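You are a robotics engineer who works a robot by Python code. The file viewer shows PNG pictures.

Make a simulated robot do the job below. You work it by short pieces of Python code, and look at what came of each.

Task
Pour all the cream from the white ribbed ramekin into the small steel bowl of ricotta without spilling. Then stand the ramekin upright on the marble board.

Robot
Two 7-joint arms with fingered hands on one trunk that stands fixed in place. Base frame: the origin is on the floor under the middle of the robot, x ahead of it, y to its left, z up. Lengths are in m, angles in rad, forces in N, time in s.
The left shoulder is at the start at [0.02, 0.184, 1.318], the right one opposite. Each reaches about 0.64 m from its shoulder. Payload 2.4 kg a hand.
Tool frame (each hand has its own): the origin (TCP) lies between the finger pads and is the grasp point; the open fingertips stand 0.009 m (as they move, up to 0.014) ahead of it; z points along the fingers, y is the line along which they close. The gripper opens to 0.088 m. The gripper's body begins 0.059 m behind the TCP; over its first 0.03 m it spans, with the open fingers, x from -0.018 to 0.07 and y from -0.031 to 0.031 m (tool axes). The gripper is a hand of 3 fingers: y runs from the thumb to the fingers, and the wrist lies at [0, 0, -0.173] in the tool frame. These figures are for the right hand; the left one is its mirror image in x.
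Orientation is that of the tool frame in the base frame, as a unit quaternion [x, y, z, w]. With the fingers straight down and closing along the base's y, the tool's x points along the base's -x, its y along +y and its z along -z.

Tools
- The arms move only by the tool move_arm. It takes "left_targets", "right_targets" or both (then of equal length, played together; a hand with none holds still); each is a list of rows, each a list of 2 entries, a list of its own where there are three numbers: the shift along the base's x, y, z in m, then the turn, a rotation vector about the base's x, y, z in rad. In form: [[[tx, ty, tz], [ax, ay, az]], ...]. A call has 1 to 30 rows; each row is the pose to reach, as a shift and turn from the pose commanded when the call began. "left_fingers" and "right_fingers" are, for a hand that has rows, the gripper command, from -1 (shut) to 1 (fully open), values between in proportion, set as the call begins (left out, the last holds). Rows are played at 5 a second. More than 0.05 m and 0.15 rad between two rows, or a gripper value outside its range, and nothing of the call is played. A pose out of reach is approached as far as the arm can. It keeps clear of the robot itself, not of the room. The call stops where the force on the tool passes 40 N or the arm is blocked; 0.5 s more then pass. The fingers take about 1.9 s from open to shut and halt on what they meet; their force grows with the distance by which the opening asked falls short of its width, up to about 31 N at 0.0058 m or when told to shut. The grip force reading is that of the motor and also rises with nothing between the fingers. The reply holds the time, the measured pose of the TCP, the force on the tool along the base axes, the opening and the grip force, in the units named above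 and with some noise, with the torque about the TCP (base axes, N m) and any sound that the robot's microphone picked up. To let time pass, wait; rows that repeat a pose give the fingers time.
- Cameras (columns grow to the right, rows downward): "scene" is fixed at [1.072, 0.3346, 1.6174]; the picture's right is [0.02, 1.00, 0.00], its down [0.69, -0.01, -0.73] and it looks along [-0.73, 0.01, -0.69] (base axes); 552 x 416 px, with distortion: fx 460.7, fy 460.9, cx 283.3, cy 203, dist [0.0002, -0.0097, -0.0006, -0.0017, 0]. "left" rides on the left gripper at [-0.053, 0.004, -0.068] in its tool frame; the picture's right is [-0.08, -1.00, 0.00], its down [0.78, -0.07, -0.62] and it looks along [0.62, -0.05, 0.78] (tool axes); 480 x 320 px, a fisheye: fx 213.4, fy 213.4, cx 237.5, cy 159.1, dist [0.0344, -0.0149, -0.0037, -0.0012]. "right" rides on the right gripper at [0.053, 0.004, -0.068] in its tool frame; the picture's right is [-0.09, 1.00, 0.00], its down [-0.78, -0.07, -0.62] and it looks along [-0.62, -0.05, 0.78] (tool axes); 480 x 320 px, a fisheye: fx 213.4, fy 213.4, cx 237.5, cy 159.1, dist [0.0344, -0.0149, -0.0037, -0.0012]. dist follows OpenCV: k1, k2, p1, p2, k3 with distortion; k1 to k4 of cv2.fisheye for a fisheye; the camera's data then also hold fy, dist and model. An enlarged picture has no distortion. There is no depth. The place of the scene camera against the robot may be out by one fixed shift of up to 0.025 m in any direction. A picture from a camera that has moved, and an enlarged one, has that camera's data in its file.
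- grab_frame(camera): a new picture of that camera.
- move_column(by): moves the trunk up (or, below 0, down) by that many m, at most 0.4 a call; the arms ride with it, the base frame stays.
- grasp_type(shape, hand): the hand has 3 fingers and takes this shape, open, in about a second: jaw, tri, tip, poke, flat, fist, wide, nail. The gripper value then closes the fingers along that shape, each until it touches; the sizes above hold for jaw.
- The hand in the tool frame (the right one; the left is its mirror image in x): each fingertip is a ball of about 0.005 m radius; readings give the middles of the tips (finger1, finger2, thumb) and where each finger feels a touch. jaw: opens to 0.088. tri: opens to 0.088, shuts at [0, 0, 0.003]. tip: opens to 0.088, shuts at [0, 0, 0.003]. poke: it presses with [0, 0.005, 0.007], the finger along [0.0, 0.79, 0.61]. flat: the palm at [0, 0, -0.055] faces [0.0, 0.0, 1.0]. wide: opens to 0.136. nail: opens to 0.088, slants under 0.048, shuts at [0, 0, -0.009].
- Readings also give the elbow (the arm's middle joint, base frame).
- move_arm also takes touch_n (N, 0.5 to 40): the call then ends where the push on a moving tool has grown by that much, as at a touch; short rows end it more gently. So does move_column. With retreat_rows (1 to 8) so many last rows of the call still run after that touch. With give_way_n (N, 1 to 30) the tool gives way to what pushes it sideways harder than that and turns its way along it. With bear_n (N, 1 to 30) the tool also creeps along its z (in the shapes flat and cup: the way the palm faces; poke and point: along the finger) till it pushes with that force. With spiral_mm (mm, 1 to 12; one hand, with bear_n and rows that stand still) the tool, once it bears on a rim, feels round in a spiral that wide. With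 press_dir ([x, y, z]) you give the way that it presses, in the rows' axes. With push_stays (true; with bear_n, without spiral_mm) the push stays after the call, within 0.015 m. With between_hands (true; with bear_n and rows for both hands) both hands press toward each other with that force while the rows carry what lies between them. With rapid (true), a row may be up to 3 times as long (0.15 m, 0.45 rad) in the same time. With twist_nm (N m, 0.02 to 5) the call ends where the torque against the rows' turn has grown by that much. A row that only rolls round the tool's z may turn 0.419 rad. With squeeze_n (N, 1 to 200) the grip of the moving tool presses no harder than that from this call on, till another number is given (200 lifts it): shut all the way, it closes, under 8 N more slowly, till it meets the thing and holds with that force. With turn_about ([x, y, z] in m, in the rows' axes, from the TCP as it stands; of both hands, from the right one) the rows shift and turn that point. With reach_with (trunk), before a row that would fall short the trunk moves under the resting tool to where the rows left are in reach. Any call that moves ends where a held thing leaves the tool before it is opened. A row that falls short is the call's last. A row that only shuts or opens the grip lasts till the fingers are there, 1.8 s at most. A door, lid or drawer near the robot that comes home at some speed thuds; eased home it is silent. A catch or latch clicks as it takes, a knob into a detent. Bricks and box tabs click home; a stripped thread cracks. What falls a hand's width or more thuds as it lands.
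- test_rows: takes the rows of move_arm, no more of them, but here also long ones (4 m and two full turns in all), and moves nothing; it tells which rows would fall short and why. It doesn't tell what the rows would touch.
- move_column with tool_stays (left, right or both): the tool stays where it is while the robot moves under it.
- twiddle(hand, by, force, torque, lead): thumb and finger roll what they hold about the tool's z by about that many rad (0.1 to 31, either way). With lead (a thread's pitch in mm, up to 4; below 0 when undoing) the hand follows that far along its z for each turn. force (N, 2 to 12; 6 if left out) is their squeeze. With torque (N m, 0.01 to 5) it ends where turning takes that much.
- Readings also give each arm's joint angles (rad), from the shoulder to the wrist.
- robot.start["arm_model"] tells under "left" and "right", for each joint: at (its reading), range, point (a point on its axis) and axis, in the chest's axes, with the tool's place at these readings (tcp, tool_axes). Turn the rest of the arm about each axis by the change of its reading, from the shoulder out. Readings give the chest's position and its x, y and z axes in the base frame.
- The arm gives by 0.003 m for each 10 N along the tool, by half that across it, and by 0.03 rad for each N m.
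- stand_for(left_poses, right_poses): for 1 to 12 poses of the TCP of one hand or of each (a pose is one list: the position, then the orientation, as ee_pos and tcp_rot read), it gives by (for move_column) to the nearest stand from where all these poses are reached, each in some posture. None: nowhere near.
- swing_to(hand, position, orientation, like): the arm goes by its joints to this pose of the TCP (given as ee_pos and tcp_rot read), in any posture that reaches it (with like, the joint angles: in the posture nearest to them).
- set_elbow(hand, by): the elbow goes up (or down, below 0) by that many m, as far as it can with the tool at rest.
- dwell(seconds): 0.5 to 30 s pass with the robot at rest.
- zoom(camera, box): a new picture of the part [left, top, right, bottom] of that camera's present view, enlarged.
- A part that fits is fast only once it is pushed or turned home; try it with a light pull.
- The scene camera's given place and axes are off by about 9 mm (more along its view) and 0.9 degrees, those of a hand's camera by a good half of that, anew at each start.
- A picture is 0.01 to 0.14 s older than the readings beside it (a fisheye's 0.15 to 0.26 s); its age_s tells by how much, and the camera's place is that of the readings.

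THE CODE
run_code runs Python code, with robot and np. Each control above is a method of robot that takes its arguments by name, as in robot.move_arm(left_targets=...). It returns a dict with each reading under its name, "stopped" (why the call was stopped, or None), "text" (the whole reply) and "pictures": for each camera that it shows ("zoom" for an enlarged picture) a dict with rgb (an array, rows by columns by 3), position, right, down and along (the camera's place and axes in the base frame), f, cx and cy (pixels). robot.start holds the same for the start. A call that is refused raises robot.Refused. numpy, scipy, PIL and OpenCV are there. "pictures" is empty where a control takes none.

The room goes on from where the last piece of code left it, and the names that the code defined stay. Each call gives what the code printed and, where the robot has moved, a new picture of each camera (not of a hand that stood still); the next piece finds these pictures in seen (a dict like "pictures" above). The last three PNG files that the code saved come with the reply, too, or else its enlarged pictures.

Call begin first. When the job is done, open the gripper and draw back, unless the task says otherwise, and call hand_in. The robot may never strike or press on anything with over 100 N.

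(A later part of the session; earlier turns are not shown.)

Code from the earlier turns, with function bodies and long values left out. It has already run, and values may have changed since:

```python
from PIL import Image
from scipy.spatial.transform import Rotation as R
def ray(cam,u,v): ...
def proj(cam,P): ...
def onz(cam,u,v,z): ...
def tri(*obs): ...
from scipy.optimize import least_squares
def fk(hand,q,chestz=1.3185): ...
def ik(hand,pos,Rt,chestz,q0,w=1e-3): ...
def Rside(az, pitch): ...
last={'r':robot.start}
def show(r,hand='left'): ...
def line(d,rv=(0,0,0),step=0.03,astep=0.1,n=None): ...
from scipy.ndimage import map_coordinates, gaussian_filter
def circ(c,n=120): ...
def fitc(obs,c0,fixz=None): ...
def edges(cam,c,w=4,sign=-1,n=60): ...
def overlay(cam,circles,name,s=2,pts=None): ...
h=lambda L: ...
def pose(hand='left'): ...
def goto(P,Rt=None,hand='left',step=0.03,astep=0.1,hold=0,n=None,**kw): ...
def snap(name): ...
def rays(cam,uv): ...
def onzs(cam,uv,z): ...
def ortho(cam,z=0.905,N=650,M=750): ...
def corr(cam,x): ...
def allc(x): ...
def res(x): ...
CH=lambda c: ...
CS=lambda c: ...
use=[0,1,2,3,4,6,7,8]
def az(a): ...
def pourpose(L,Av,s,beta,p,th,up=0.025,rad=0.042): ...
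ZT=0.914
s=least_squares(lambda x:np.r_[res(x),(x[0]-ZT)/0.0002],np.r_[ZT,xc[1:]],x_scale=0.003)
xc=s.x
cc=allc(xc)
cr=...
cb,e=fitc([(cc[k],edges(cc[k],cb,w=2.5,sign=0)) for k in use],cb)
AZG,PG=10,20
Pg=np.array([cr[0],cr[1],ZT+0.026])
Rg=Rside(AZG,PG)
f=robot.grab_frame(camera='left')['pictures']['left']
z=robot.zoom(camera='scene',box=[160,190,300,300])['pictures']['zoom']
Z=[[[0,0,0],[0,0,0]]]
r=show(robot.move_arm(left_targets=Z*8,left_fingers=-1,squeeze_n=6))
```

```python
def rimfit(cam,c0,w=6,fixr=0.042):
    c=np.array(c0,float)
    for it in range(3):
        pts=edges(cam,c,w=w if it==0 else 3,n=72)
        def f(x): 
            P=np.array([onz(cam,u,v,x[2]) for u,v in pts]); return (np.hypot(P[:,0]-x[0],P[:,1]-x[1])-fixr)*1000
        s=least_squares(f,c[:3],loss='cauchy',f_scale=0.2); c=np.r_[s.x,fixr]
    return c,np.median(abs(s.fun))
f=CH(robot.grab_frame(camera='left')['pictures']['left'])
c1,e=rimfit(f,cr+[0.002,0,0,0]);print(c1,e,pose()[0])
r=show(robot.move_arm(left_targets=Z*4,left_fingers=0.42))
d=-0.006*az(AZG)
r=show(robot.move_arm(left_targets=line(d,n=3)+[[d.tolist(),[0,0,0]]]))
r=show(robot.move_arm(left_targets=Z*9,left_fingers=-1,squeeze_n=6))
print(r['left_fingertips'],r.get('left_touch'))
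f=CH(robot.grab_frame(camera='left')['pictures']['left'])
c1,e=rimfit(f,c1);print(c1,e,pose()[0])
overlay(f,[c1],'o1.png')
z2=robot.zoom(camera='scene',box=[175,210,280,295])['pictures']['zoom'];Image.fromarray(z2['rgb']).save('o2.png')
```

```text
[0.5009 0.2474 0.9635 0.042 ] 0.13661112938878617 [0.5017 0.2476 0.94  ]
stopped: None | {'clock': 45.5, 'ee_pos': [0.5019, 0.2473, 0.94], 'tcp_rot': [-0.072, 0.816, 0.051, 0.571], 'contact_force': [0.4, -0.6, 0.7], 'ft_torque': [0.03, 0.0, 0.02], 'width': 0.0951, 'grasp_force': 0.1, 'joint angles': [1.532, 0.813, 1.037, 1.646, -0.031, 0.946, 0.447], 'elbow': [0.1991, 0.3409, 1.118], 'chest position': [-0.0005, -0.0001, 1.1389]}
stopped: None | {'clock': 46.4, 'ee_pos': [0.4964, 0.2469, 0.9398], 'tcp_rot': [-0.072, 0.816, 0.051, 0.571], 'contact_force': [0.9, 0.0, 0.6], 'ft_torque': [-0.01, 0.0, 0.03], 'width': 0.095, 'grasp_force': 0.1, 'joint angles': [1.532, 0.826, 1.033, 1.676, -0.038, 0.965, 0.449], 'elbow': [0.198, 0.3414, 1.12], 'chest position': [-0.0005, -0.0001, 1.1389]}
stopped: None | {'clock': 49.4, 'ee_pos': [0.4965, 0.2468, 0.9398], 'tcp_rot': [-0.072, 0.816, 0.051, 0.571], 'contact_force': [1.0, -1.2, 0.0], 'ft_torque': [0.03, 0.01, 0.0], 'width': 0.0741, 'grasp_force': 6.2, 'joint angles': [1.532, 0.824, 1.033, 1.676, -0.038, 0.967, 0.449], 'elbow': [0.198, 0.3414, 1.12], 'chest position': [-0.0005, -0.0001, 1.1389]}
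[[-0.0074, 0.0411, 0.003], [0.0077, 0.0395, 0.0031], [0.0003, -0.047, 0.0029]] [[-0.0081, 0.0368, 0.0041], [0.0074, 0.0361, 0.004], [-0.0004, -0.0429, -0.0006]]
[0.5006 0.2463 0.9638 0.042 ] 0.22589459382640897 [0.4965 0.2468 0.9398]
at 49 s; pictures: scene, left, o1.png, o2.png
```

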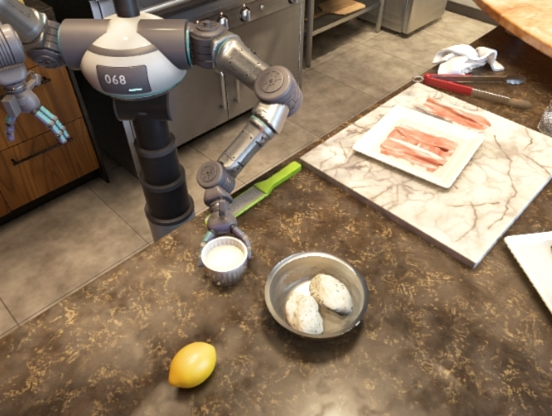

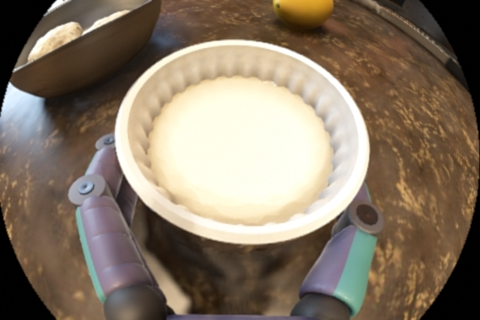

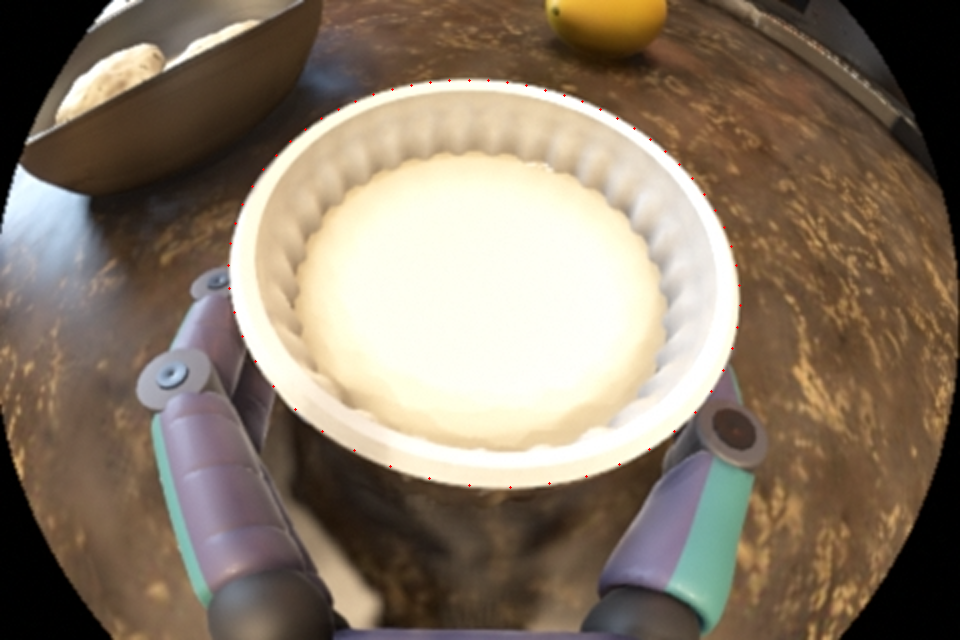

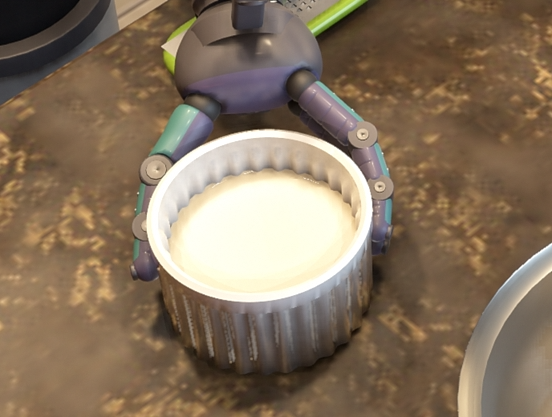

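```python
def rim3(cam,c0,n0,w=6,rad=0.042):
    # free circle (centre, normal) of the rim
    c=np.array(c0[:3],float);n=np.array(n0,float)
    g=gaussian_filter(cam['rgb'].astype(float).mean(2),0.7)
    for it in range(3):
        a=np.cross(n,[0.3,0.5,0.1]);a/=np.linalg.norm(a);b=np.cross(n,a)
        t=np.linspace(0,2*np.pi,90,endpoint=False);D=np.outer(np.cos(t),a)+np.outer(np.sin(t),b)
        p=proj(cam,c+rad*D);p2=proj(cam,c+(rad+.002)*D);pts=[]
        for A,B in zip(p,p2):
            d=(B-A)/np.linalg.norm(B-A);ww=w if it==0 else 3;s=np.arange(-ww,ww,0.2);q=A+np.outer(s,d)
            v=map_coordinates(g,[q[:,1],q[:,0]],order=1);pts.append(q[np.argmin(np.gradient(gaussian_filter(v,2)))])
        rs=np.array([ray(cam,u,v)[1] for u,v in pts]);o=cam['position']
        def f(x):
            nn=n+x[3]*a+x[4]*b;nn=nn/np.linalg.norm(nn)
            P=o+rs*(((x[:3]-o)@nn)/(rs@nn))[:,None];return (np.linalg.norm(P-x[:3],axis=1)-rad)*1000
        s=least_squares(f,np.r_[c,0,0],loss='cauchy',f_scale=0.2,x_scale=[.001]*3+[.02]*2)
        c=s.x[:3];n=n+s.x[3]*a+s.x[4]*b;n/=np.linalg.norm(n)
    return c,n,np.median(abs(s.fun))
held={}
def check(name=None,upd=True):
    f=CH(robot.grab_frame(camera='left')['pictures']['left']);p,Rc=pose()
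    c,n,e=rim3(f,p+Rc@held['c'],Rc@held['n'])
    print('rim',c,'normal',n,'| in tool',Rc.T@(c-p),Rc.T@n,'err',round(e,3))
    if upd: held['c']=Rc.T@(c-p);held['n']=Rc.T@n
    if name: Image.fromarray(f['rgb']).resize((960,640),Image.LANCZOS).save(name)
    return c,n
p,Rc=pose();held['c']=Rc.T@(c1[:3]-p);held['n']=Rc.T@np.array([0,0,1.])
check()
r=show(robot.move_arm(left_targets=Z*6,left_fingers=-1,squeeze_n=18));print(r['left_fingertips'],r.get('left_touch'))
c_tab,n_tab=check(); held0=dict(held); ptab=pose()
r=show(robot.move_arm(left_targets=line([0,0,0.015],n=6)));print(r['left_fingertips'],r.get('left_touch'))
r=show(robot.dwell(seconds=3))
check()
z2=robot.zoom(camera='scene',box=[175,200,280,295])
```

```text
rim [0.5005 0.2464 0.9634] normal [-0.0158  0.0011  0.9999] | in tool [-0.0235 -0.0011 -0.0045] [-0.9341  0.0048 -0.3569] err 0.079
stopped: None | {'clock': 50.7, 'ee_pos': [0.4966, 0.2469, 0.9397], 'tcp_rot': [-0.072, 0.816, 0.051, 0.571], 'contact_force': [0.7, -1.2, -0.1], 'ft_torque': [0.05, 0.04, 0.01], 'width': 0.0714, 'grasp_force': 17.7, 'joint angles': [1.532, 0.824, 1.033, 1.674, -0.037, 0.967, 0.447], 'elbow': [0.198, 0.3414, 1.12], 'chest position': [-0.0004, -0.0001, 1.1389]}
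[[-0.0081, 0.0404, 0.0036], [0.0086, 0.039, 0.0043], [0.0003, -0.045, 0.0029]] [[-0.0083, 0.0376, 0.0038], [0.0067, 0.0359, 0.0044], [0.0001, -0.0415, -0.0011]]
rim [0.5004 0.2467 0.9635] normal [-0.0151  0.0002  0.9999] | in tool [-0.0236 -0.0008 -0.0047] [-0.9343  0.0038 -0.3564] err 0.08
stopped: None | {'clock': 52.4, 'ee_pos': [0.4952, 0.2467, 0.9538], 'tcp_rot': [-0.072, 0.817, 0.051, 0.57], 'contact_force': [0.0, 0.1, -2.3], 'ft_torque': [0.03, 0.0, -0.03], 'width': 0.0689, 'grasp_force': 18.2, 'joint angles': [1.58, 0.848, 1.031, 1.717, 0.003, 0.972, 0.41], 'elbow': [0.1952, 0.3484, 1.1271], 'chest position': [-0.0003, -0.0, 1.1388]}
[[-0.0083, 0.0375, 0.0043], [0.0089, 0.037, 0.0043], [0.0003, -0.045, 0.0029]] [[-0.0079, 0.0355, 0.004], [0.0074, 0.0339, 0.0042], [0.0, -0.0421, 0.0037]]
stopped: None | {'clock': 55.7, 'ee_pos': [0.4951, 0.2466, 0.9536], 'tcp_rot': [-0.072, 0.817, 0.051, 0.57], 'contact_force': [-0.6, 0.2, -2.8], 'ft_torque': [0.0, 0.02, 0.03], 'width': 0.0692, 'grasp_force': 18.0, 'joint angles': [1.58, 0.848, 1.031, 1.717, 0.003, 0.972, 0.41], 'elbow': [0.1952, 0.3484, 1.1271], 'chest position': [-0.0003, -0.0, 1.1388]}
rim [0.4997 0.2471 0.9774] normal [-0.069  -0.0574  0.996 ] | in tool [-0.0239 -0.0003 -0.0039] [-0.9079 -0.0431 -0.417 ] err 0.504
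at 56 s; pictures: scene, left, 074_zoom.png
```

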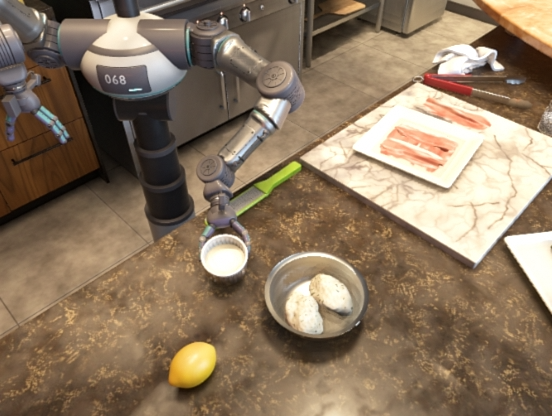

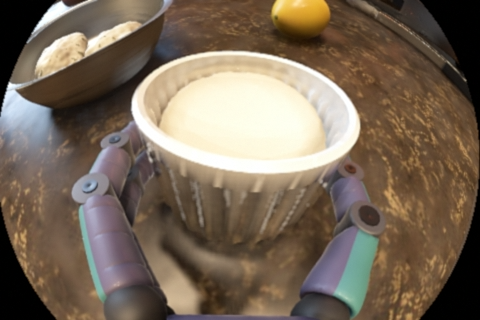

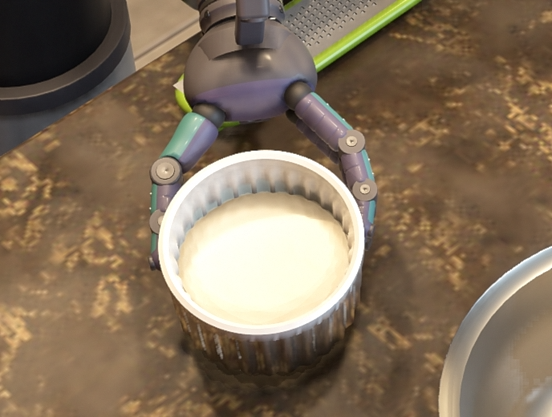

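```python
def fit3(cam,pts,c,n,rad=0.042):
    rs=np.array([ray(cam,u,v)[1] for u,v in pts]);o=cam['position'];n=np.array(n,float)
    a=np.cross(n,[0.3,0.5,0.1]);a/=np.linalg.norm(a);b=np.cross(n,a)
    def f(x):
        nn=n+x[3]*a+x[4]*b;nn=nn/np.linalg.norm(nn)
        P=o+rs*(((x[:3]-o)@nn)/(rs@nn))[:,None];return (np.linalg.norm(P-x[:3],axis=1)-rad)*1000
    s=least_squares(f,np.r_[c,0,0],x_scale=[.001]*3+[.02]*2)
    nn=n+s.x[3]*a+s.x[4]*b;return s.x[:3],nn/np.linalg.norm(nn)
def circ3(c,n,rad=0.042,N=60):
    a=np.cross(n,[0.3,0.5,0.1]);a/=np.linalg.norm(a);b=np.cross(n,a);t=np.linspace(0,2*np.pi,N,endpoint=False)
    return c+rad*(np.outer(np.cos(t),a)+np.outer(np.sin(t),b))
f=CH(seen['left']);p,Rc=pose()
c,n=fit3(f,[(132,105),(360,125),(235,51),(250,174),(160,65),(325,80),(165,151),(330,162)],[0.508,0.248,0.976],[0.3,0.05,0.95]);print(c,n)
c,n,e=rim3(f,c,n,w=3);print(c,n,e,np.degrees(np.arccos(n[2])),Rc.T@(c-p),Rc.T@n)
held['c']=Rc.T@(c-p);held['n']=Rc.T@n
overlay(f,[circ3(c,n)],'o1.png')
z=CS(z2['pictures']['zoom']);overlay(z,[circ3(c,n)],'o2.png')
print('lowest',circ3(c-0.05*n,n,0.036)[:,2].min())
```

```text
[0.5121 0.2468 0.9727] [0.2258 0.0139 0.9741]
[0.5123 0.2471 0.973 ] [0.218  0.0428 0.975 ] 0.14920565562364166 12.83412657525619 [-0.0241 -0.0025  0.0093] [-0.9918  0.0051 -0.128 ]
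lowest 0.9162520507751256
at 56 s; pictures: o1.png, o2.png
```

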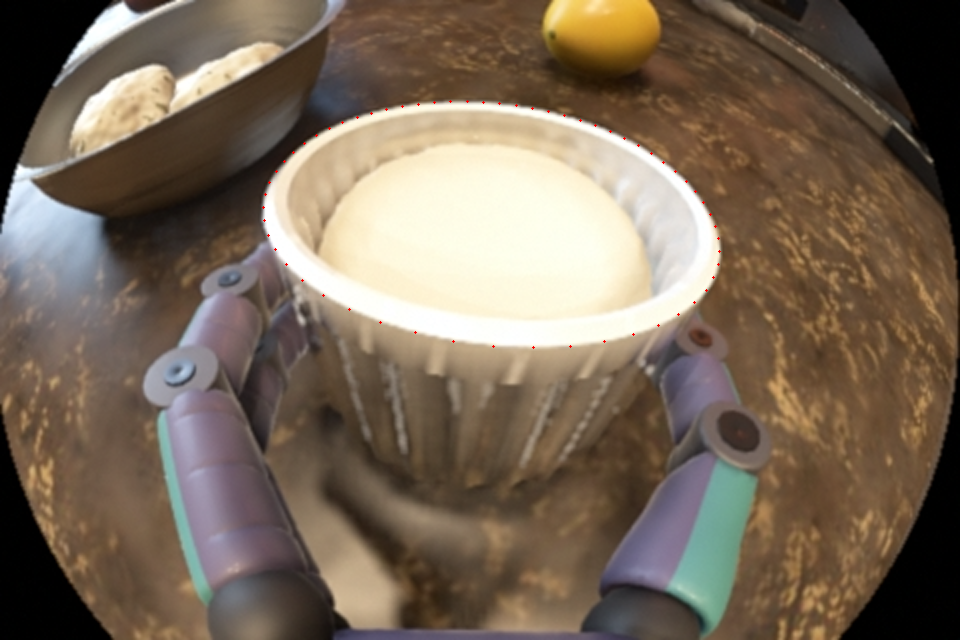

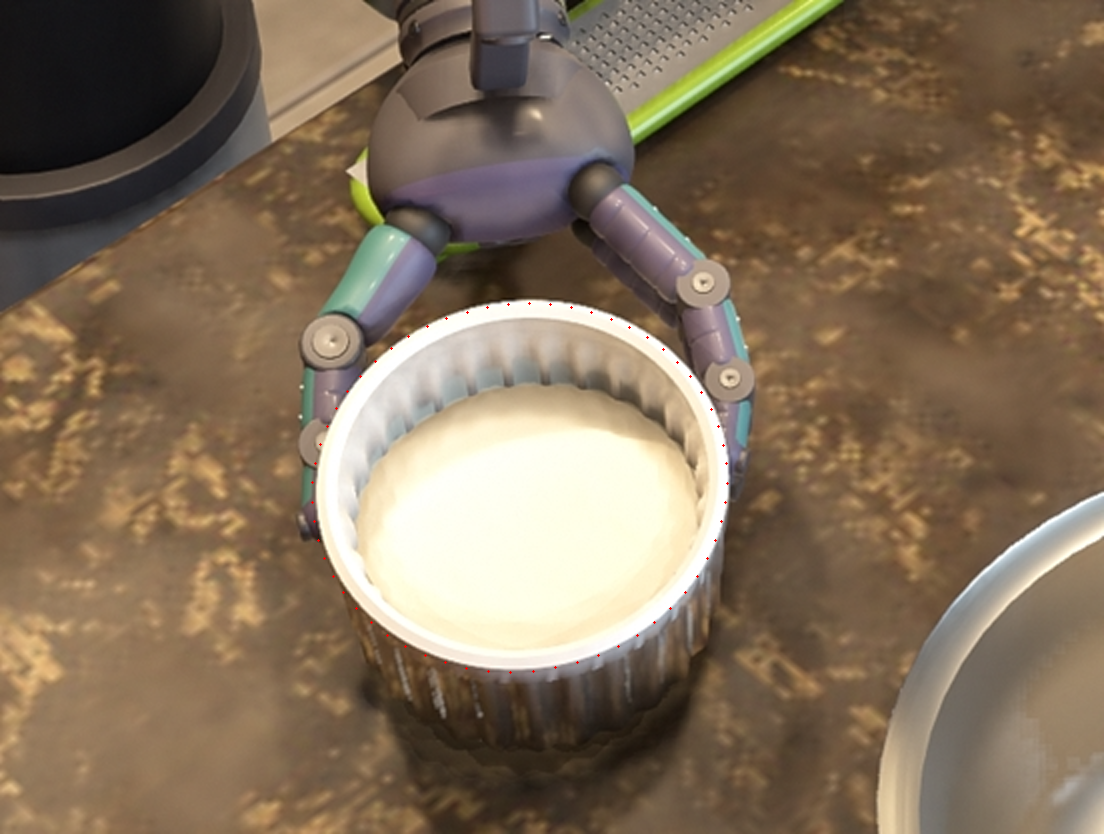

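```python
def touches(n=6):
    T=[];Fm=[]
    for k in range(n):
        r=robot.dwell(seconds=0.5);last['r']=r;T.append(r['left_touch']);Fm.append(r['left_contact_force'])
    print('tips',r['left_fingertips'],r['left_width'],r['left_grasp_force'],'F',np.mean(Fm,0))
    for t in T: print(t)
    return T
T=touches()
check()
z=robot.zoom(camera='left',box=[90,90,390,260])
z=robot.zoom(camera='right',box=[390,110,480,200])
```

```text
tips [[-0.0083, 0.0375, 0.0043], [0.0089, 0.037, 0.0043], [0.0003, -0.045, 0.0029]] 0.0692 18.7 F [-0.1333 -0.3167 -2.0333]
[[-0.008, 0.0354, 0.0031], [0.0074, 0.0342, 0.0044], [0.0, -0.0425, 0.0043]]
[[-0.0085, 0.0356, 0.0038], [0.0066, 0.0341, 0.004], [-0.0004, -0.0416, 0.0041]]
[[-0.0078, 0.035, 0.0035], [0.0066, 0.0338, 0.0046], [0.0006, -0.0424, 0.0041]]
[[-0.0076, 0.0349, 0.0041], [0.007, 0.0337, 0.0037], [-0.0002, -0.0421, 0.0042]]
[[-0.0077, 0.0351, 0.0041], [0.0065, 0.0339, 0.0038], [-0.0001, -0.0417, 0.0045]]
[[-0.0082, 0.0351, 0.0043], [0.0069, 0.0343, 0.0039], [0.0008, -0.042, 0.0043]]
rim [0.5123 0.2471 0.973 ] normal [0.218  0.0426 0.975 ] | in tool [-0.0241 -0.0025  0.0093] [-0.9918  0.0048 -0.1281] err 0.142
at 59 s; pictures: scene, 083_zoom.png, 084_zoom.png
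```

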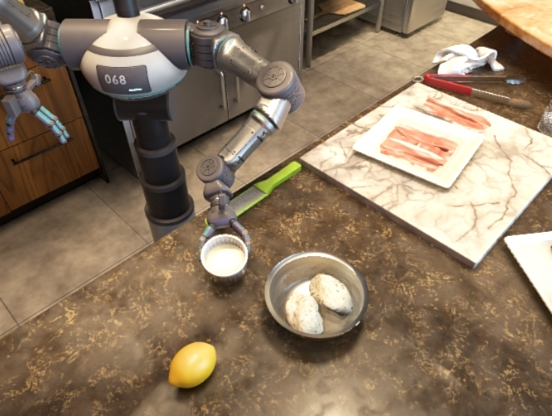

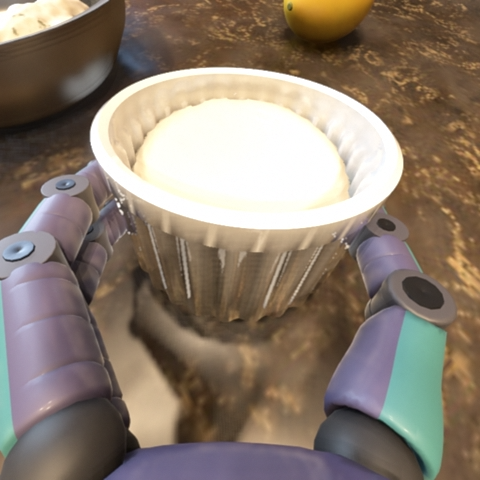

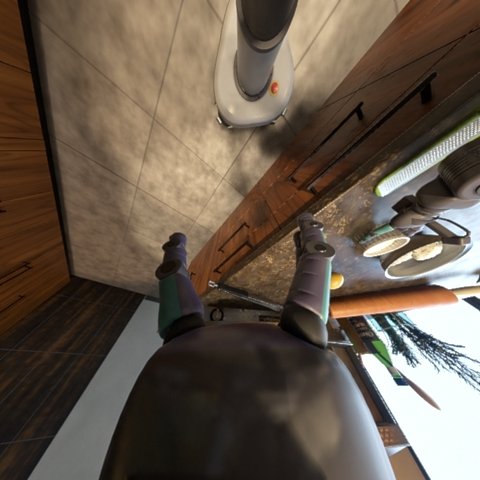

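```python
r=show(robot.move_arm(left_targets=line([0,0,0.003],n=4)))
r=show(robot.dwell(seconds=2))
c,n=check();print(np.degrees(np.arccos(n[2])),'lowest',circ3(c-0.05*n,n,0.036)[:,2].min(), r['left_fingertips'])
```

```text
stopped: None | {'clock': 59.9, 'ee_pos': [0.4962, 0.2478, 0.958], 'tcp_rot': [-0.072, 0.817, 0.051, 0.57], 'contact_force': [0.2, 0.5, -2.4], 'ft_torque': [0.02, 0.05, 0.03], 'width': 0.0692, 'grasp_force': 17.4, 'joint angles': [1.59, 0.85, 1.031, 1.723, 0.016, 0.972, 0.401], 'elbow': [0.1921, 0.346, 1.1282], 'chest position': [-0.0003, -0.0, 1.1388]}
stopped: None | {'clock': 62.3, 'ee_pos': [0.4962, 0.2477, 0.958], 'tcp_rot': [-0.072, 0.817, 0.051, 0.57], 'contact_force': [0.1, 0.9, -1.8], 'ft_torque': [0.01, 0.01, -0.02], 'width': 0.0692, 'grasp_force': 18.0, 'joint angles': [1.59, 0.848, 1.031, 1.723, 0.014, 0.972, 0.401], 'elbow': [0.1921, 0.346, 1.1282], 'chest position': [-0.0003, -0.0, 1.1388]}
rim [0.5131 0.2477 0.9768] normal [0.218  0.0407 0.9751] | in tool [-0.0234 -0.003   0.0091] [-0.9917  0.003  -0.1284] err 0.139
12.813195502913931 lowest 0.9200784785698546 [[-0.0083, 0.0375, 0.0043], [0.0089, 0.037, 0.0043], [0.0003, -0.045, 0.0029]]
at 62 s; pictures: scene, left
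```

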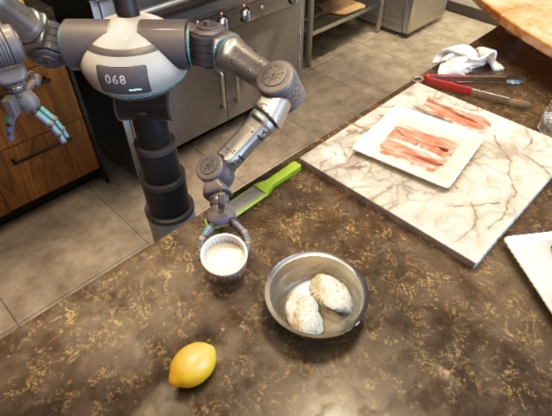

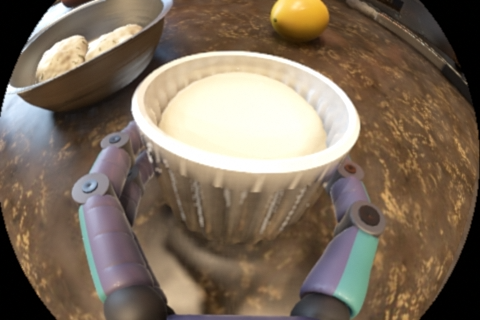

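```python
def uprightR(azd):
    # tool orientation with the held ramekin level and the hand heading azd
    p,Rc=pose(); n=Rc@held['n']; hz=Rc[:,2].copy();hz[2]=0;hz/=np.linalg.norm(hz)
    tgt=np.array([0,0,1.])-0.01*hz;tgt/=np.linalg.norm(tgt)
    ax=np.cross(n,tgt);R1=R.from_rotvec(ax/np.linalg.norm(ax)*np.arcsin(np.linalg.norm(ax))).as_matrix()@Rc
    a0=np.degrees(np.arctan2(R1[1,2],R1[0,2]))
    return R.from_euler('z',azd-a0,degrees=True).as_matrix()@R1
def smooth(d,rv=(0,0,0),n=15):
    d=np.array(d,float);rv=np.array(rv,float);t=np.arange(1,n+1)/n;s=0.5-0.5*np.cos(np.pi*t)
    return [[(d*k).tolist(),(rv*k).tolist()] for k in s]
def sgoto(P,Rt=None,n=15,**kw):
    p,Rc=pose(); rv=np.zeros(3) if Rt is None else R.from_matrix(Rt@Rc.T).as_rotvec()
    return show(robot.move_arm(left_targets=smooth(np.array(P)-p,rv,n),**kw))
r=sgoto([0.496,0.248,0.98],None,n=8)
r=sgoto([0.496,0.248,0.985],uprightR(10),n=12)
r=show(robot.dwell(seconds=0.5));check()
r=sgoto([0.492,0.242,0.985],uprightR(48),n=22)
r=show(robot.dwell(seconds=0.5));c,n=check()
print('lowest',circ3(c-0.05*n,n,0.036)[:,2].min(), r['left_fingertips'])
```

```text
stopped: None | {'clock': 64.2, 'ee_pos': [0.4957, 0.2468, 0.9798], 'tcp_rot': [-0.072, 0.817, 0.051, 0.57], 'contact_force': [-0.4, -0.5, -3.2], 'ft_torque': [0.02, 0.02, -0.02], 'width': 0.0691, 'grasp_force': 17.4, 'joint angles': [1.662, 0.874, 1.03, 1.77, 0.082, 0.976, 0.346], 'elbow': [0.1919, 0.3523, 1.141], 'chest position': [-0.0003, -0.0, 1.1388]}
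stopped: None | {'clock': 67.0, 'ee_pos': [0.4979, 0.2475, 0.9847], 'tcp_rot': [-0.067, 0.744, 0.057, 0.662], 'contact_force': [0.1, -0.7, -2.7], 'ft_torque': [0.02, 0.06, 0.01], 'width': 0.0689, 'grasp_force': 18.6, 'joint angles': [1.545, 0.866, 1.044, 1.749, -0.271, 1.105, 0.543], 'elbow': [0.1942, 0.3528, 1.1199], 'chest position': [-0.0003, -0.0, 1.1388]}
stopped: None | {'clock': 67.8, 'ee_pos': [0.4982, 0.2477, 0.9847], 'tcp_rot': [-0.067, 0.742, 0.057, 0.664], 'contact_force': [0.0, 0.2, -3.0], 'ft_torque': [-0.03, 0.05, 0.0], 'width': 0.0689, 'grasp_force': 18.5, 'joint angles': [1.541, 0.864, 1.044, 1.745, -0.283, 1.108, 0.552], 'elbow': [0.1942, 0.3528, 1.1199], 'chest position': [-0.0003, -0.0, 1.1388]}
rim [0.5092 0.2488 1.0082] normal [-0.0103  0.003   0.9999] | in tool [-0.0246 -0.0009  0.0083] [-0.9927  0.0003 -0.1206] err 0.157
stopped: None | {'clock': 72.5, 'ee_pos': [0.4891, 0.2424, 0.985], 'tcp_rot': [-0.303, 0.683, 0.271, 0.607], 'contact_force': [0.6, 0.1, -3.0], 'ft_torque': [0.0, 0.03, 0.02], 'width': 0.0687, 'grasp_force': 18.3, 'joint angles': [1.431, 0.456, 1.218, 1.408, 0.15, 1.752, 0.459], 'elbow': [0.2432, 0.2665, 1.0984], 'chest position': [-0.0002, -0.0001, 1.1388]}
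stopped: None | {'clock': 73.4, 'ee_pos': [0.489, 0.2426, 0.985], 'tcp_rot': [-0.302, 0.683, 0.27, 0.607], 'contact_force': [-0.1, 0.0, -1.7], 'ft_torque': [-0.01, 0.02, -0.01], 'width': 0.0687, 'grasp_force': 18.4, 'joint angles': [1.431, 0.456, 1.218, 1.408, 0.15, 1.752, 0.459], 'elbow': [0.2432, 0.2665, 1.0984], 'chest position': [-0.0003, -0.0001, 1.1388]}
rim [0.4979 0.2512 1.008 ] normal [-0.0125  0.0103  0.9999] | in tool [-0.0243 -0.0008  0.0097] [-0.9929  0.0184 -0.1172] err 0.453
lowest 0.9573916899838395 [[-0.0083, 0.0375, 0.0043], [0.0089, 0.037, 0.0043], [-0.0008, -0.0436, 0.0029]]
at 73 s; pictures: scene, left
```

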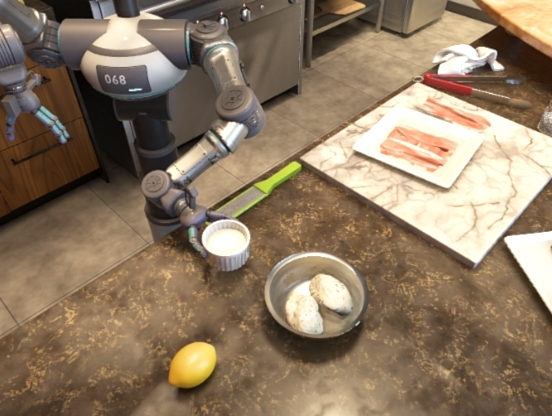

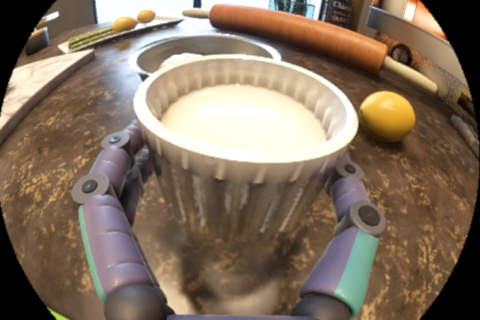

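```python
r=show(robot.move_arm(left_targets=smooth([0,0,-0.034],n=8)))
r=show(robot.move_arm(left_targets=line([0,0,-0.016],n=16),touch_n=2.0))
r=show(robot.dwell(seconds=1));c,n=check();print(r['left_fingertips'],r['left_touch'])
z=robot.zoom(camera='scene',box=[130,170,280,295])
```

```text
stopped: None | {'clock': 75.2, 'ee_pos': [0.4905, 0.2417, 0.9514], 'tcp_rot': [-0.303, 0.683, 0.271, 0.607], 'contact_force': [0.1, -0.1, -2.2], 'ft_torque': [0.01, 0.05, -0.02], 'width': 0.0687, 'grasp_force': 17.7, 'joint angles': [1.325, 0.412, 1.232, 1.297, 0.089, 1.709, 0.501], 'elbow': [0.241, 0.2575, 1.0771], 'chest position': [0.0004, -0.0003, 1.1405]}
stopped: stopped in row 14 (left hand): the force on the tool changed by as much as was asked; the commanded pose now lies on the row's line, as far along as the tool got | {'clock': 78.9, 'ee_pos': [0.489, 0.242, 0.9386], 'tcp_rot': [-0.303, 0.682, 0.271, 0.608], 'contact_force': [-0.4, -0.2, -1.7], 'ft_torque': [0.01, 0.02, -0.02], 'width': 0.0688, 'grasp_force': 18.1, 'joint angles': [1.299, 0.394, 1.223, 1.255, 0.08, 1.691, 0.525], 'elbow': [0.238, 0.2526, 1.0677], 'chest position': [0.0003, -0.0003, 1.1405]}
stopped: None | {'clock': 80.2, 'ee_pos': [0.489, 0.2419, 0.9387], 'tcp_rot': [-0.303, 0.682, 0.272, 0.607], 'contact_force': [-0.2, 0.5, -1.6], 'ft_torque': [-0.01, 0.01, -0.02], 'width': 0.0688, 'grasp_force': 18.1, 'joint angles': [1.299, 0.394, 1.223, 1.255, 0.08, 1.691, 0.525], 'elbow': [0.238, 0.2526, 1.0677], 'chest position': [0.0003, -0.0003, 1.1405]}
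rim [0.4987 0.2509 0.963 ] normal [-0.0237 -0.0184  0.9995] | in tool [-0.0257 -0.0012  0.0103] [-0.9896  0.0085 -0.1439] err 0.254
[[-0.0083, 0.0375, 0.0043], [0.0089, 0.037, 0.0043], [-0.0008, -0.0436, 0.0029]] [[-0.0081, 0.0351, 0.0039], [0.0067, 0.0333, 0.0037], [0.0003, -0.0411, 0.0036]]
at 80 s; pictures: scene, left, 102_zoom.png
```

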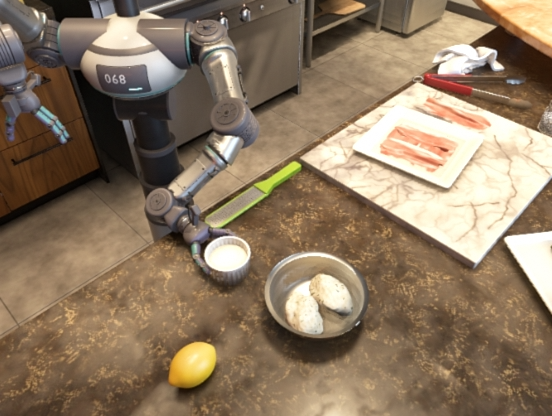

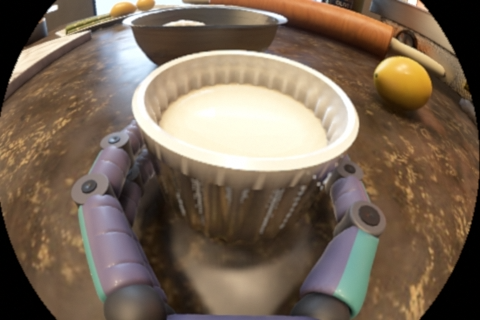

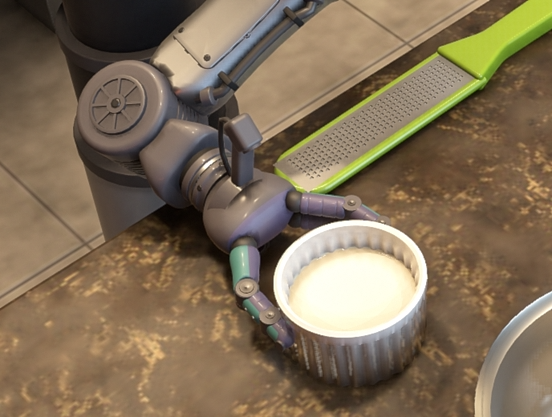

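```python
r=show(robot.move_arm(left_targets=line([0,0,-0.001],n=2)))
r=show(robot.dwell(seconds=1))
r=show(robot.move_arm(left_targets=Z*5,left_fingers=0.45))
r=show(robot.dwell(seconds=1))
f=CH(robot.grab_frame(camera='left')['pictures']['left'])
c1,e=rimfit(f,[0.4987,0.2509,0.9635,0.042],w=4);p,Rc=pose();print(c1,e,p,Rc.T@(c1[:3]-p),Rc[:,2])
overlay(f,[c1],'o1.png')
z=CS(robot.zoom(camera='scene',box=[175,210,280,295])['pictures']['zoom']);overlay(z,[c1],'o2.png')
```

```text
stopped: None | {'clock': 80.9, 'ee_pos': [0.4888, 0.2416, 0.9383], 'tcp_rot': [-0.303, 0.683, 0.27, 0.607], 'contact_force': [0.3, 0.2, 0.4], 'ft_torque': [0.01, 0.0, 0.02], 'width': 0.0688, 'grasp_force': 18.0, 'joint angles': [1.297, 0.393, 1.222, 1.253, 0.08, 1.693, 0.527], 'elbow': [0.2371, 0.2516, 1.0672], 'chest position': [0.0003, -0.0002, 1.1405]}
stopped: None | {'clock': 81.9, 'ee_pos': [0.4889, 0.2416, 0.9382], 'tcp_rot': [-0.303, 0.682, 0.271, 0.608], 'contact_force': [-0.6, 1.2, 1.2], 'ft_torque': [-0.01, -0.02, 0.01], 'width': 0.0687, 'grasp_force': 18.0, 'joint angles': [1.297, 0.391, 1.222, 1.251, 0.08, 1.691, 0.527], 'elbow': [0.2371, 0.2516, 1.0672], 'chest position': [0.0001, -0.0004, 1.1405]}
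stopped: None | {'clock': 87.8, 'ee_pos': [0.4891, 0.2405, 0.9401], 'tcp_rot': [-0.303, 0.682, 0.272, 0.608], 'contact_force': [0.1, 0.6, 0.6], 'ft_torque': [-0.01, -0.02, 0.01], 'width': 0.0929, 'grasp_force': 0.1, 'joint angles': [1.295, 0.391, 1.222, 1.25, 0.08, 1.689, 0.527], 'elbow': [0.2371, 0.2516, 1.0672], 'chest position': [0.0002, -0.0004, 1.1405]}
stopped: None | {'clock': 88.8, 'ee_pos': [0.4891, 0.2405, 0.9401], 'tcp_rot': [-0.303, 0.682, 0.272, 0.608], 'contact_force': [-1.0, -1.3, -1.1], 'ft_torque': [0.01, -0.03, 0.05], 'width': 0.0929, 'grasp_force': 0.1, 'joint angles': [1.295, 0.391, 1.222, 1.25, 0.08, 1.689, 0.527], 'elbow': [0.2371, 0.2516, 1.0672], 'chest position': [0.0002, -0.0004, 1.1405]}
[0.5006 0.2502 0.9635 0.042 ] 0.35673719189624475 [0.4891 0.2405 0.9401] [-0.025  -0.002   0.0122] [ 0.6641  0.739  -0.1132]
at 89 s; pictures: scene, left, o1.png, o2.png
```

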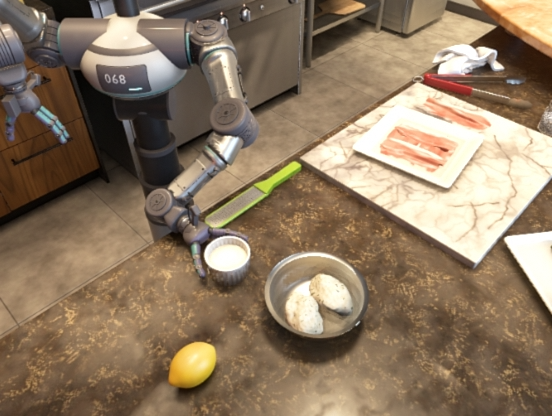

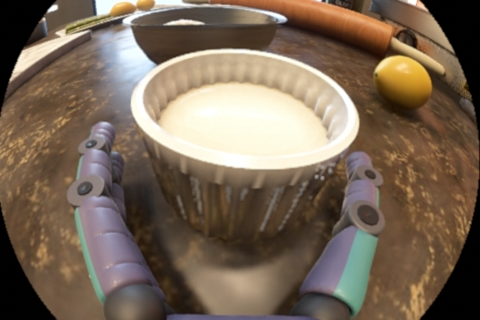

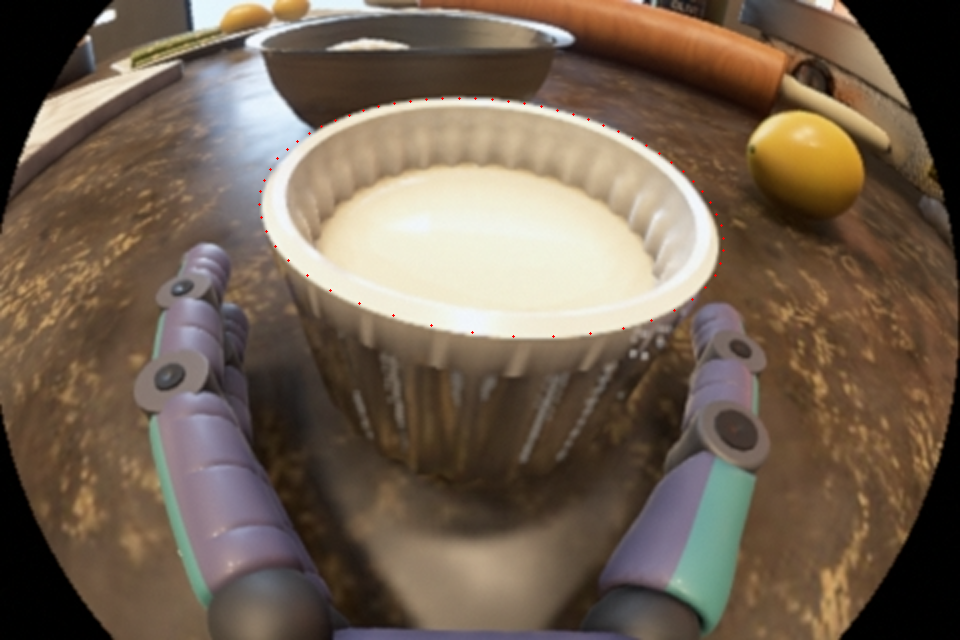

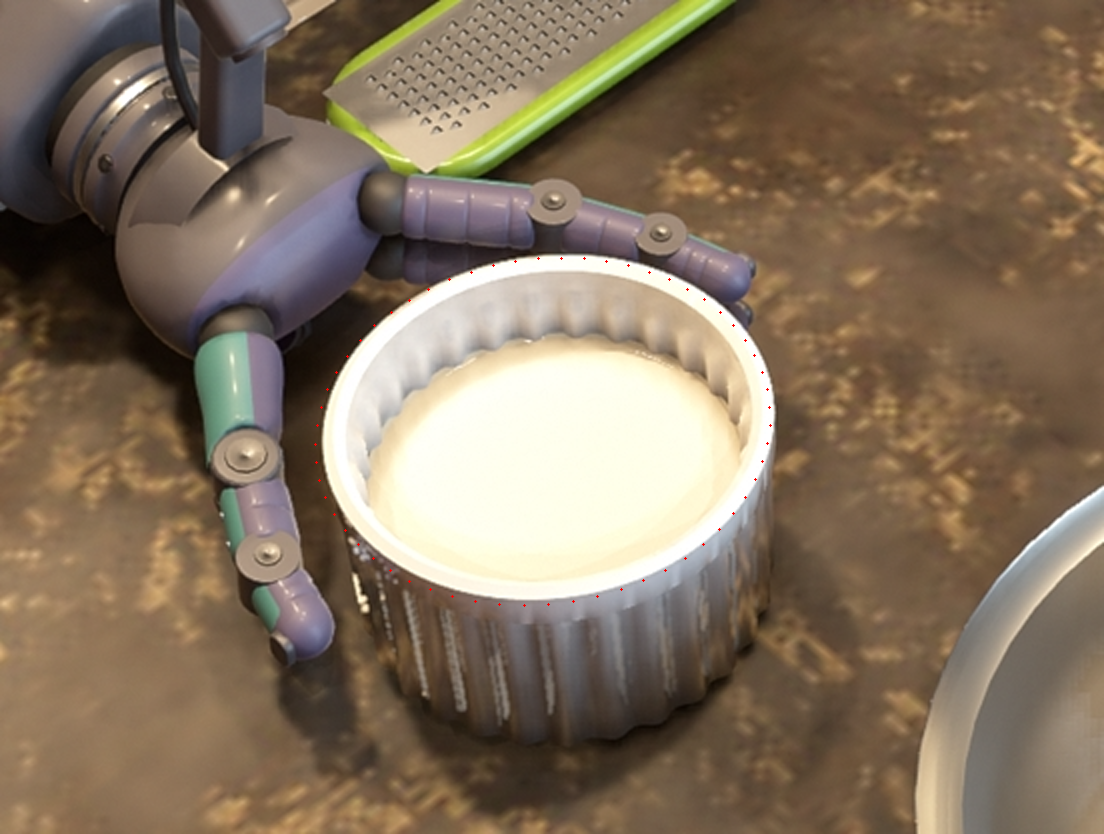

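```python
p,Rc=pose(); d=0.012*az(48)-0.003*Rc[:,1]+[0,0,0.001]
r=show(robot.move_arm(left_targets=line(d,n=6)+[[d.tolist(),[0,0,0]]]))
r=show(robot.move_arm(left_targets=Z*9,left_fingers=-1,squeeze_n=6))
T=touches(3)
p,Rc=pose();held['c']=Rc.T@(c1[:3]-p);held['n']=Rc.T@np.array([0,0,1.])
c,n=check()
f=CH(robot.grab_frame(camera='left')['pictures']['left']);overlay(f,[circ3(c,n)],'o1.png')
z=CS(robot.zoom(camera='scene',box=[175,210,280,295])['pictures']['zoom']);overlay(z,[],'o2.png')
```

```text
stopped: None | {'clock': 90.5, 'ee_pos': [0.4996, 0.2482, 0.94], 'tcp_rot': [-0.302, 0.683, 0.271, 0.608], 'contact_force': [0.5, -0.3, 1.0], 'ft_torque': [0.0, 0.01, -0.01], 'width': 0.0929, 'grasp_force': 0.0, 'joint angles': [1.299, 0.38, 1.222, 1.182, 0.086, 1.63, 0.518], 'elbow': [0.2414, 0.2498, 1.0693], 'chest position': [0.0002, -0.0004, 1.1405]}
stopped: None | {'clock': 93.5, 'ee_pos': [0.4994, 0.2481, 0.9401], 'tcp_rot': [-0.302, 0.683, 0.271, 0.608], 'contact_force': [-0.4, -1.0, -0.2], 'ft_torque': [0.01, 0.02, -0.05], 'width': 0.0766, 'grasp_force': 6.2, 'joint angles': [1.299, 0.382, 1.222, 1.183, 0.084, 1.632, 0.518], 'elbow': [0.2401, 0.2522, 1.0675], 'chest position': [0.0002, -0.0004, 1.1405]}
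tips [[-0.0085, 0.043, 0.0023], [0.0081, 0.0412, 0.0037], [-0.0006, -0.0447, 0.0022]] 0.0766 6.0 F [-0.3333 -0.6333 -0.2667]
[[-0.0077, 0.0401, 0.0037], [0.0073, 0.0372, 0.004], [0.0, -0.0413, -0.001]]
[[-0.0085, 0.0394, 0.004], [0.0061, 0.0382, 0.0041], [-0.0001, -0.0409, -0.0011]]
[[-0.0078, 0.0399, 0.004], [0.0072, 0.0379, 0.0038], [-0.0001, -0.0406, -0.0017]]
rim [0.5005 0.2506 0.9627] normal [-0.014  -0.0127  0.9998] | in tool [-0.0228  0.0009 -0.    ] [-0.9911  0.0048 -0.1332] err 0.118
at 95 s; pictures: scene, left, o1.png, o2.png
```

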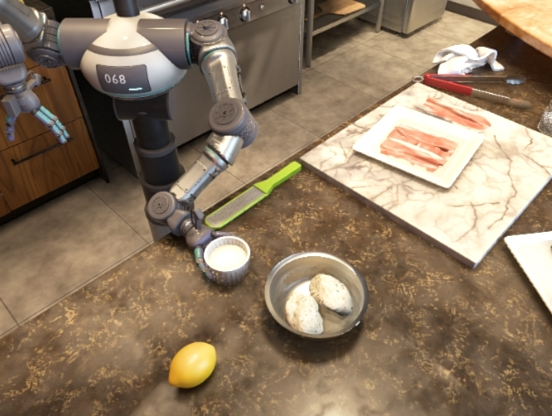

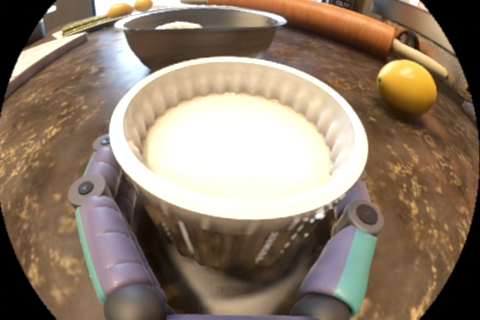

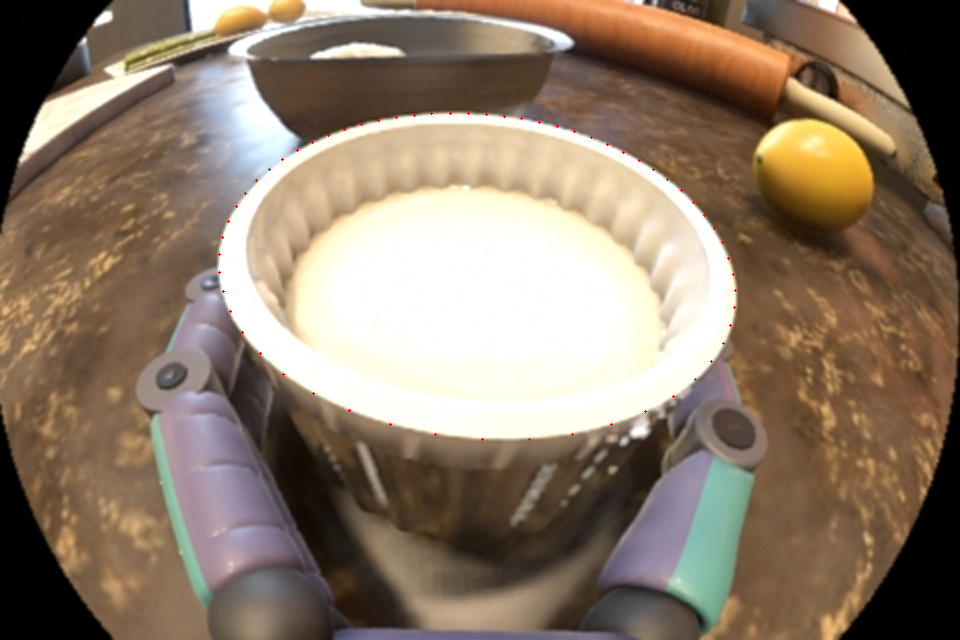

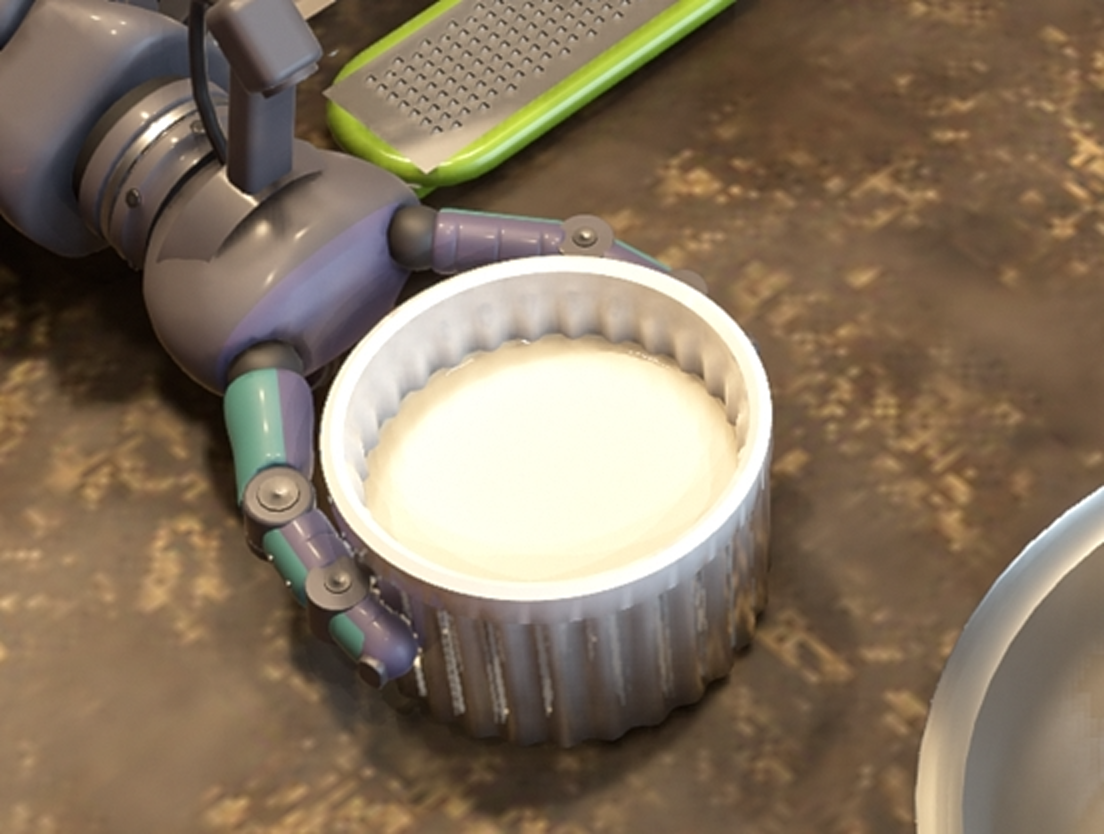

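```python
r=show(robot.move_arm(left_targets=Z*4,left_fingers=0.42))
d=0.0035*az(48)-0.0008*Rc[:,1]
r=show(robot.move_arm(left_targets=line(d,n=3)+[[d.tolist(),[0,0,0]]]))
r=show(robot.move_arm(left_targets=Z*9,left_fingers=-1,squeeze_n=6))
T=touches(2)
held['c']=held['c']+[0,0,-0.003]
c,n=check()
r=show(robot.move_arm(left_targets=Z*6,left_fingers=-1,squeeze_n=11))
T=touches(2);c,n=check()
z=robot.zoom(camera='scene',box=[175,210,280,295])
```

```text
stopped: None | {'clock': 100.8, 'ee_pos': [0.4995, 0.2483, 0.9401], 'tcp_rot': [-0.303, 0.682, 0.271, 0.607], 'contact_force': [0.4, -1.0, -0.1], 'ft_torque': [-0.06, -0.03, -0.01], 'width': 0.0926, 'grasp_force': 0.2, 'joint angles': [1.299, 0.38, 1.222, 1.183, 0.086, 1.632, 0.518], 'elbow': [0.2411, 0.2496, 1.0696], 'chest position': [0.0002, -0.0004, 1.1405]}
stopped: None | {'clock': 101.7, 'ee_pos': [0.5026, 0.2514, 0.9386], 'tcp_rot': [-0.303, 0.682, 0.271, 0.607], 'contact_force': [0.3, -0.4, -0.9], 'ft_torque': [0.02, 0.0, -0.03], 'width': 0.0926, 'grasp_force': 0.0, 'joint angles': [1.297, 0.377, 1.222, 1.161, 0.086, 1.613, 0.518], 'elbow': [0.2411, 0.2496, 1.0696], 'chest position': [0.0003, -0.0004, 1.1405]}
stopped: None | {'clock': 104.3, 'ee_pos': [0.5029, 0.2515, 0.939], 'tcp_rot': [-0.303, 0.682, 0.271, 0.608], 'contact_force': [-0.8, -0.6, 0.0], 'ft_torque': [-0.01, -0.02, 0.0], 'width': 0.0768, 'grasp_force': 5.6, 'joint angles': [1.299, 0.377, 1.222, 1.161, 0.086, 1.613, 0.518], 'elbow': [0.2411, 0.2496, 1.0696], 'chest position': [0.0003, -0.0004, 1.1405]}
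tips [[-0.0076, 0.0443, 0.0026], [0.0078, 0.0432, 0.0031], [-0.0004, -0.044, 0.0028]] 0.0768 6.4 F [-0.1  -0.8   0.05]
[[-0.008, 0.0402, 0.0011], [0.0069, 0.0387, 0.0037], [0.0006, -0.0418, -0.0044]]
[[-0.0079, 0.0391, 0.0007], [0.0069, 0.0386, 0.003], [0.0, -0.0415, -0.0036]]
rim [0.5016 0.2528 0.9614] normal [-0.001  -0.0017  1.    ] | in tool [-0.0223  0.0018 -0.0025] [-0.9933  0.0008 -0.1158] err 0.062
stopped: None | {'clock': 106.6, 'ee_pos': [0.503, 0.2515, 0.939], 'tcp_rot': [-0.303, 0.683, 0.271, 0.607], 'contact_force': [-0.3, -0.1, -0.3], 'ft_torque': [-0.01, 0.05, 0.02], 'width': 0.0762, 'grasp_force': 11.2, 'joint angles': [1.299, 0.377, 1.222, 1.159, 0.086, 1.613, 0.517], 'elbow': [0.2411, 0.2496, 1.0696], 'chest position': [0.0003, -0.0003, 1.1405]}
tips [[-0.0078, 0.0425, 0.0048], [0.0069, 0.0424, 0.0036], [-0.0004, -0.044, 0.0028]] 0.0762 11.0 F [-0.2 -0.8  0.7]
[[-0.0089, 0.0401, 0.001], [0.0067, 0.0391, 0.0032], [0.0005, -0.0404, -0.0049]]
[[-0.0077, 0.04, 0.001], [0.007, 0.0386, 0.0026], [-0.0002, -0.0402, -0.0042]]
rim [0.5015 0.2527 0.9615] normal [-0.0003 -0.0013  1.    ] | in tool [-0.0223  0.0019 -0.0027] [-0.9931  0.0017 -0.1176] err 0.098
at 108 s; pictures: scene, left, 130_zoom.png
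```

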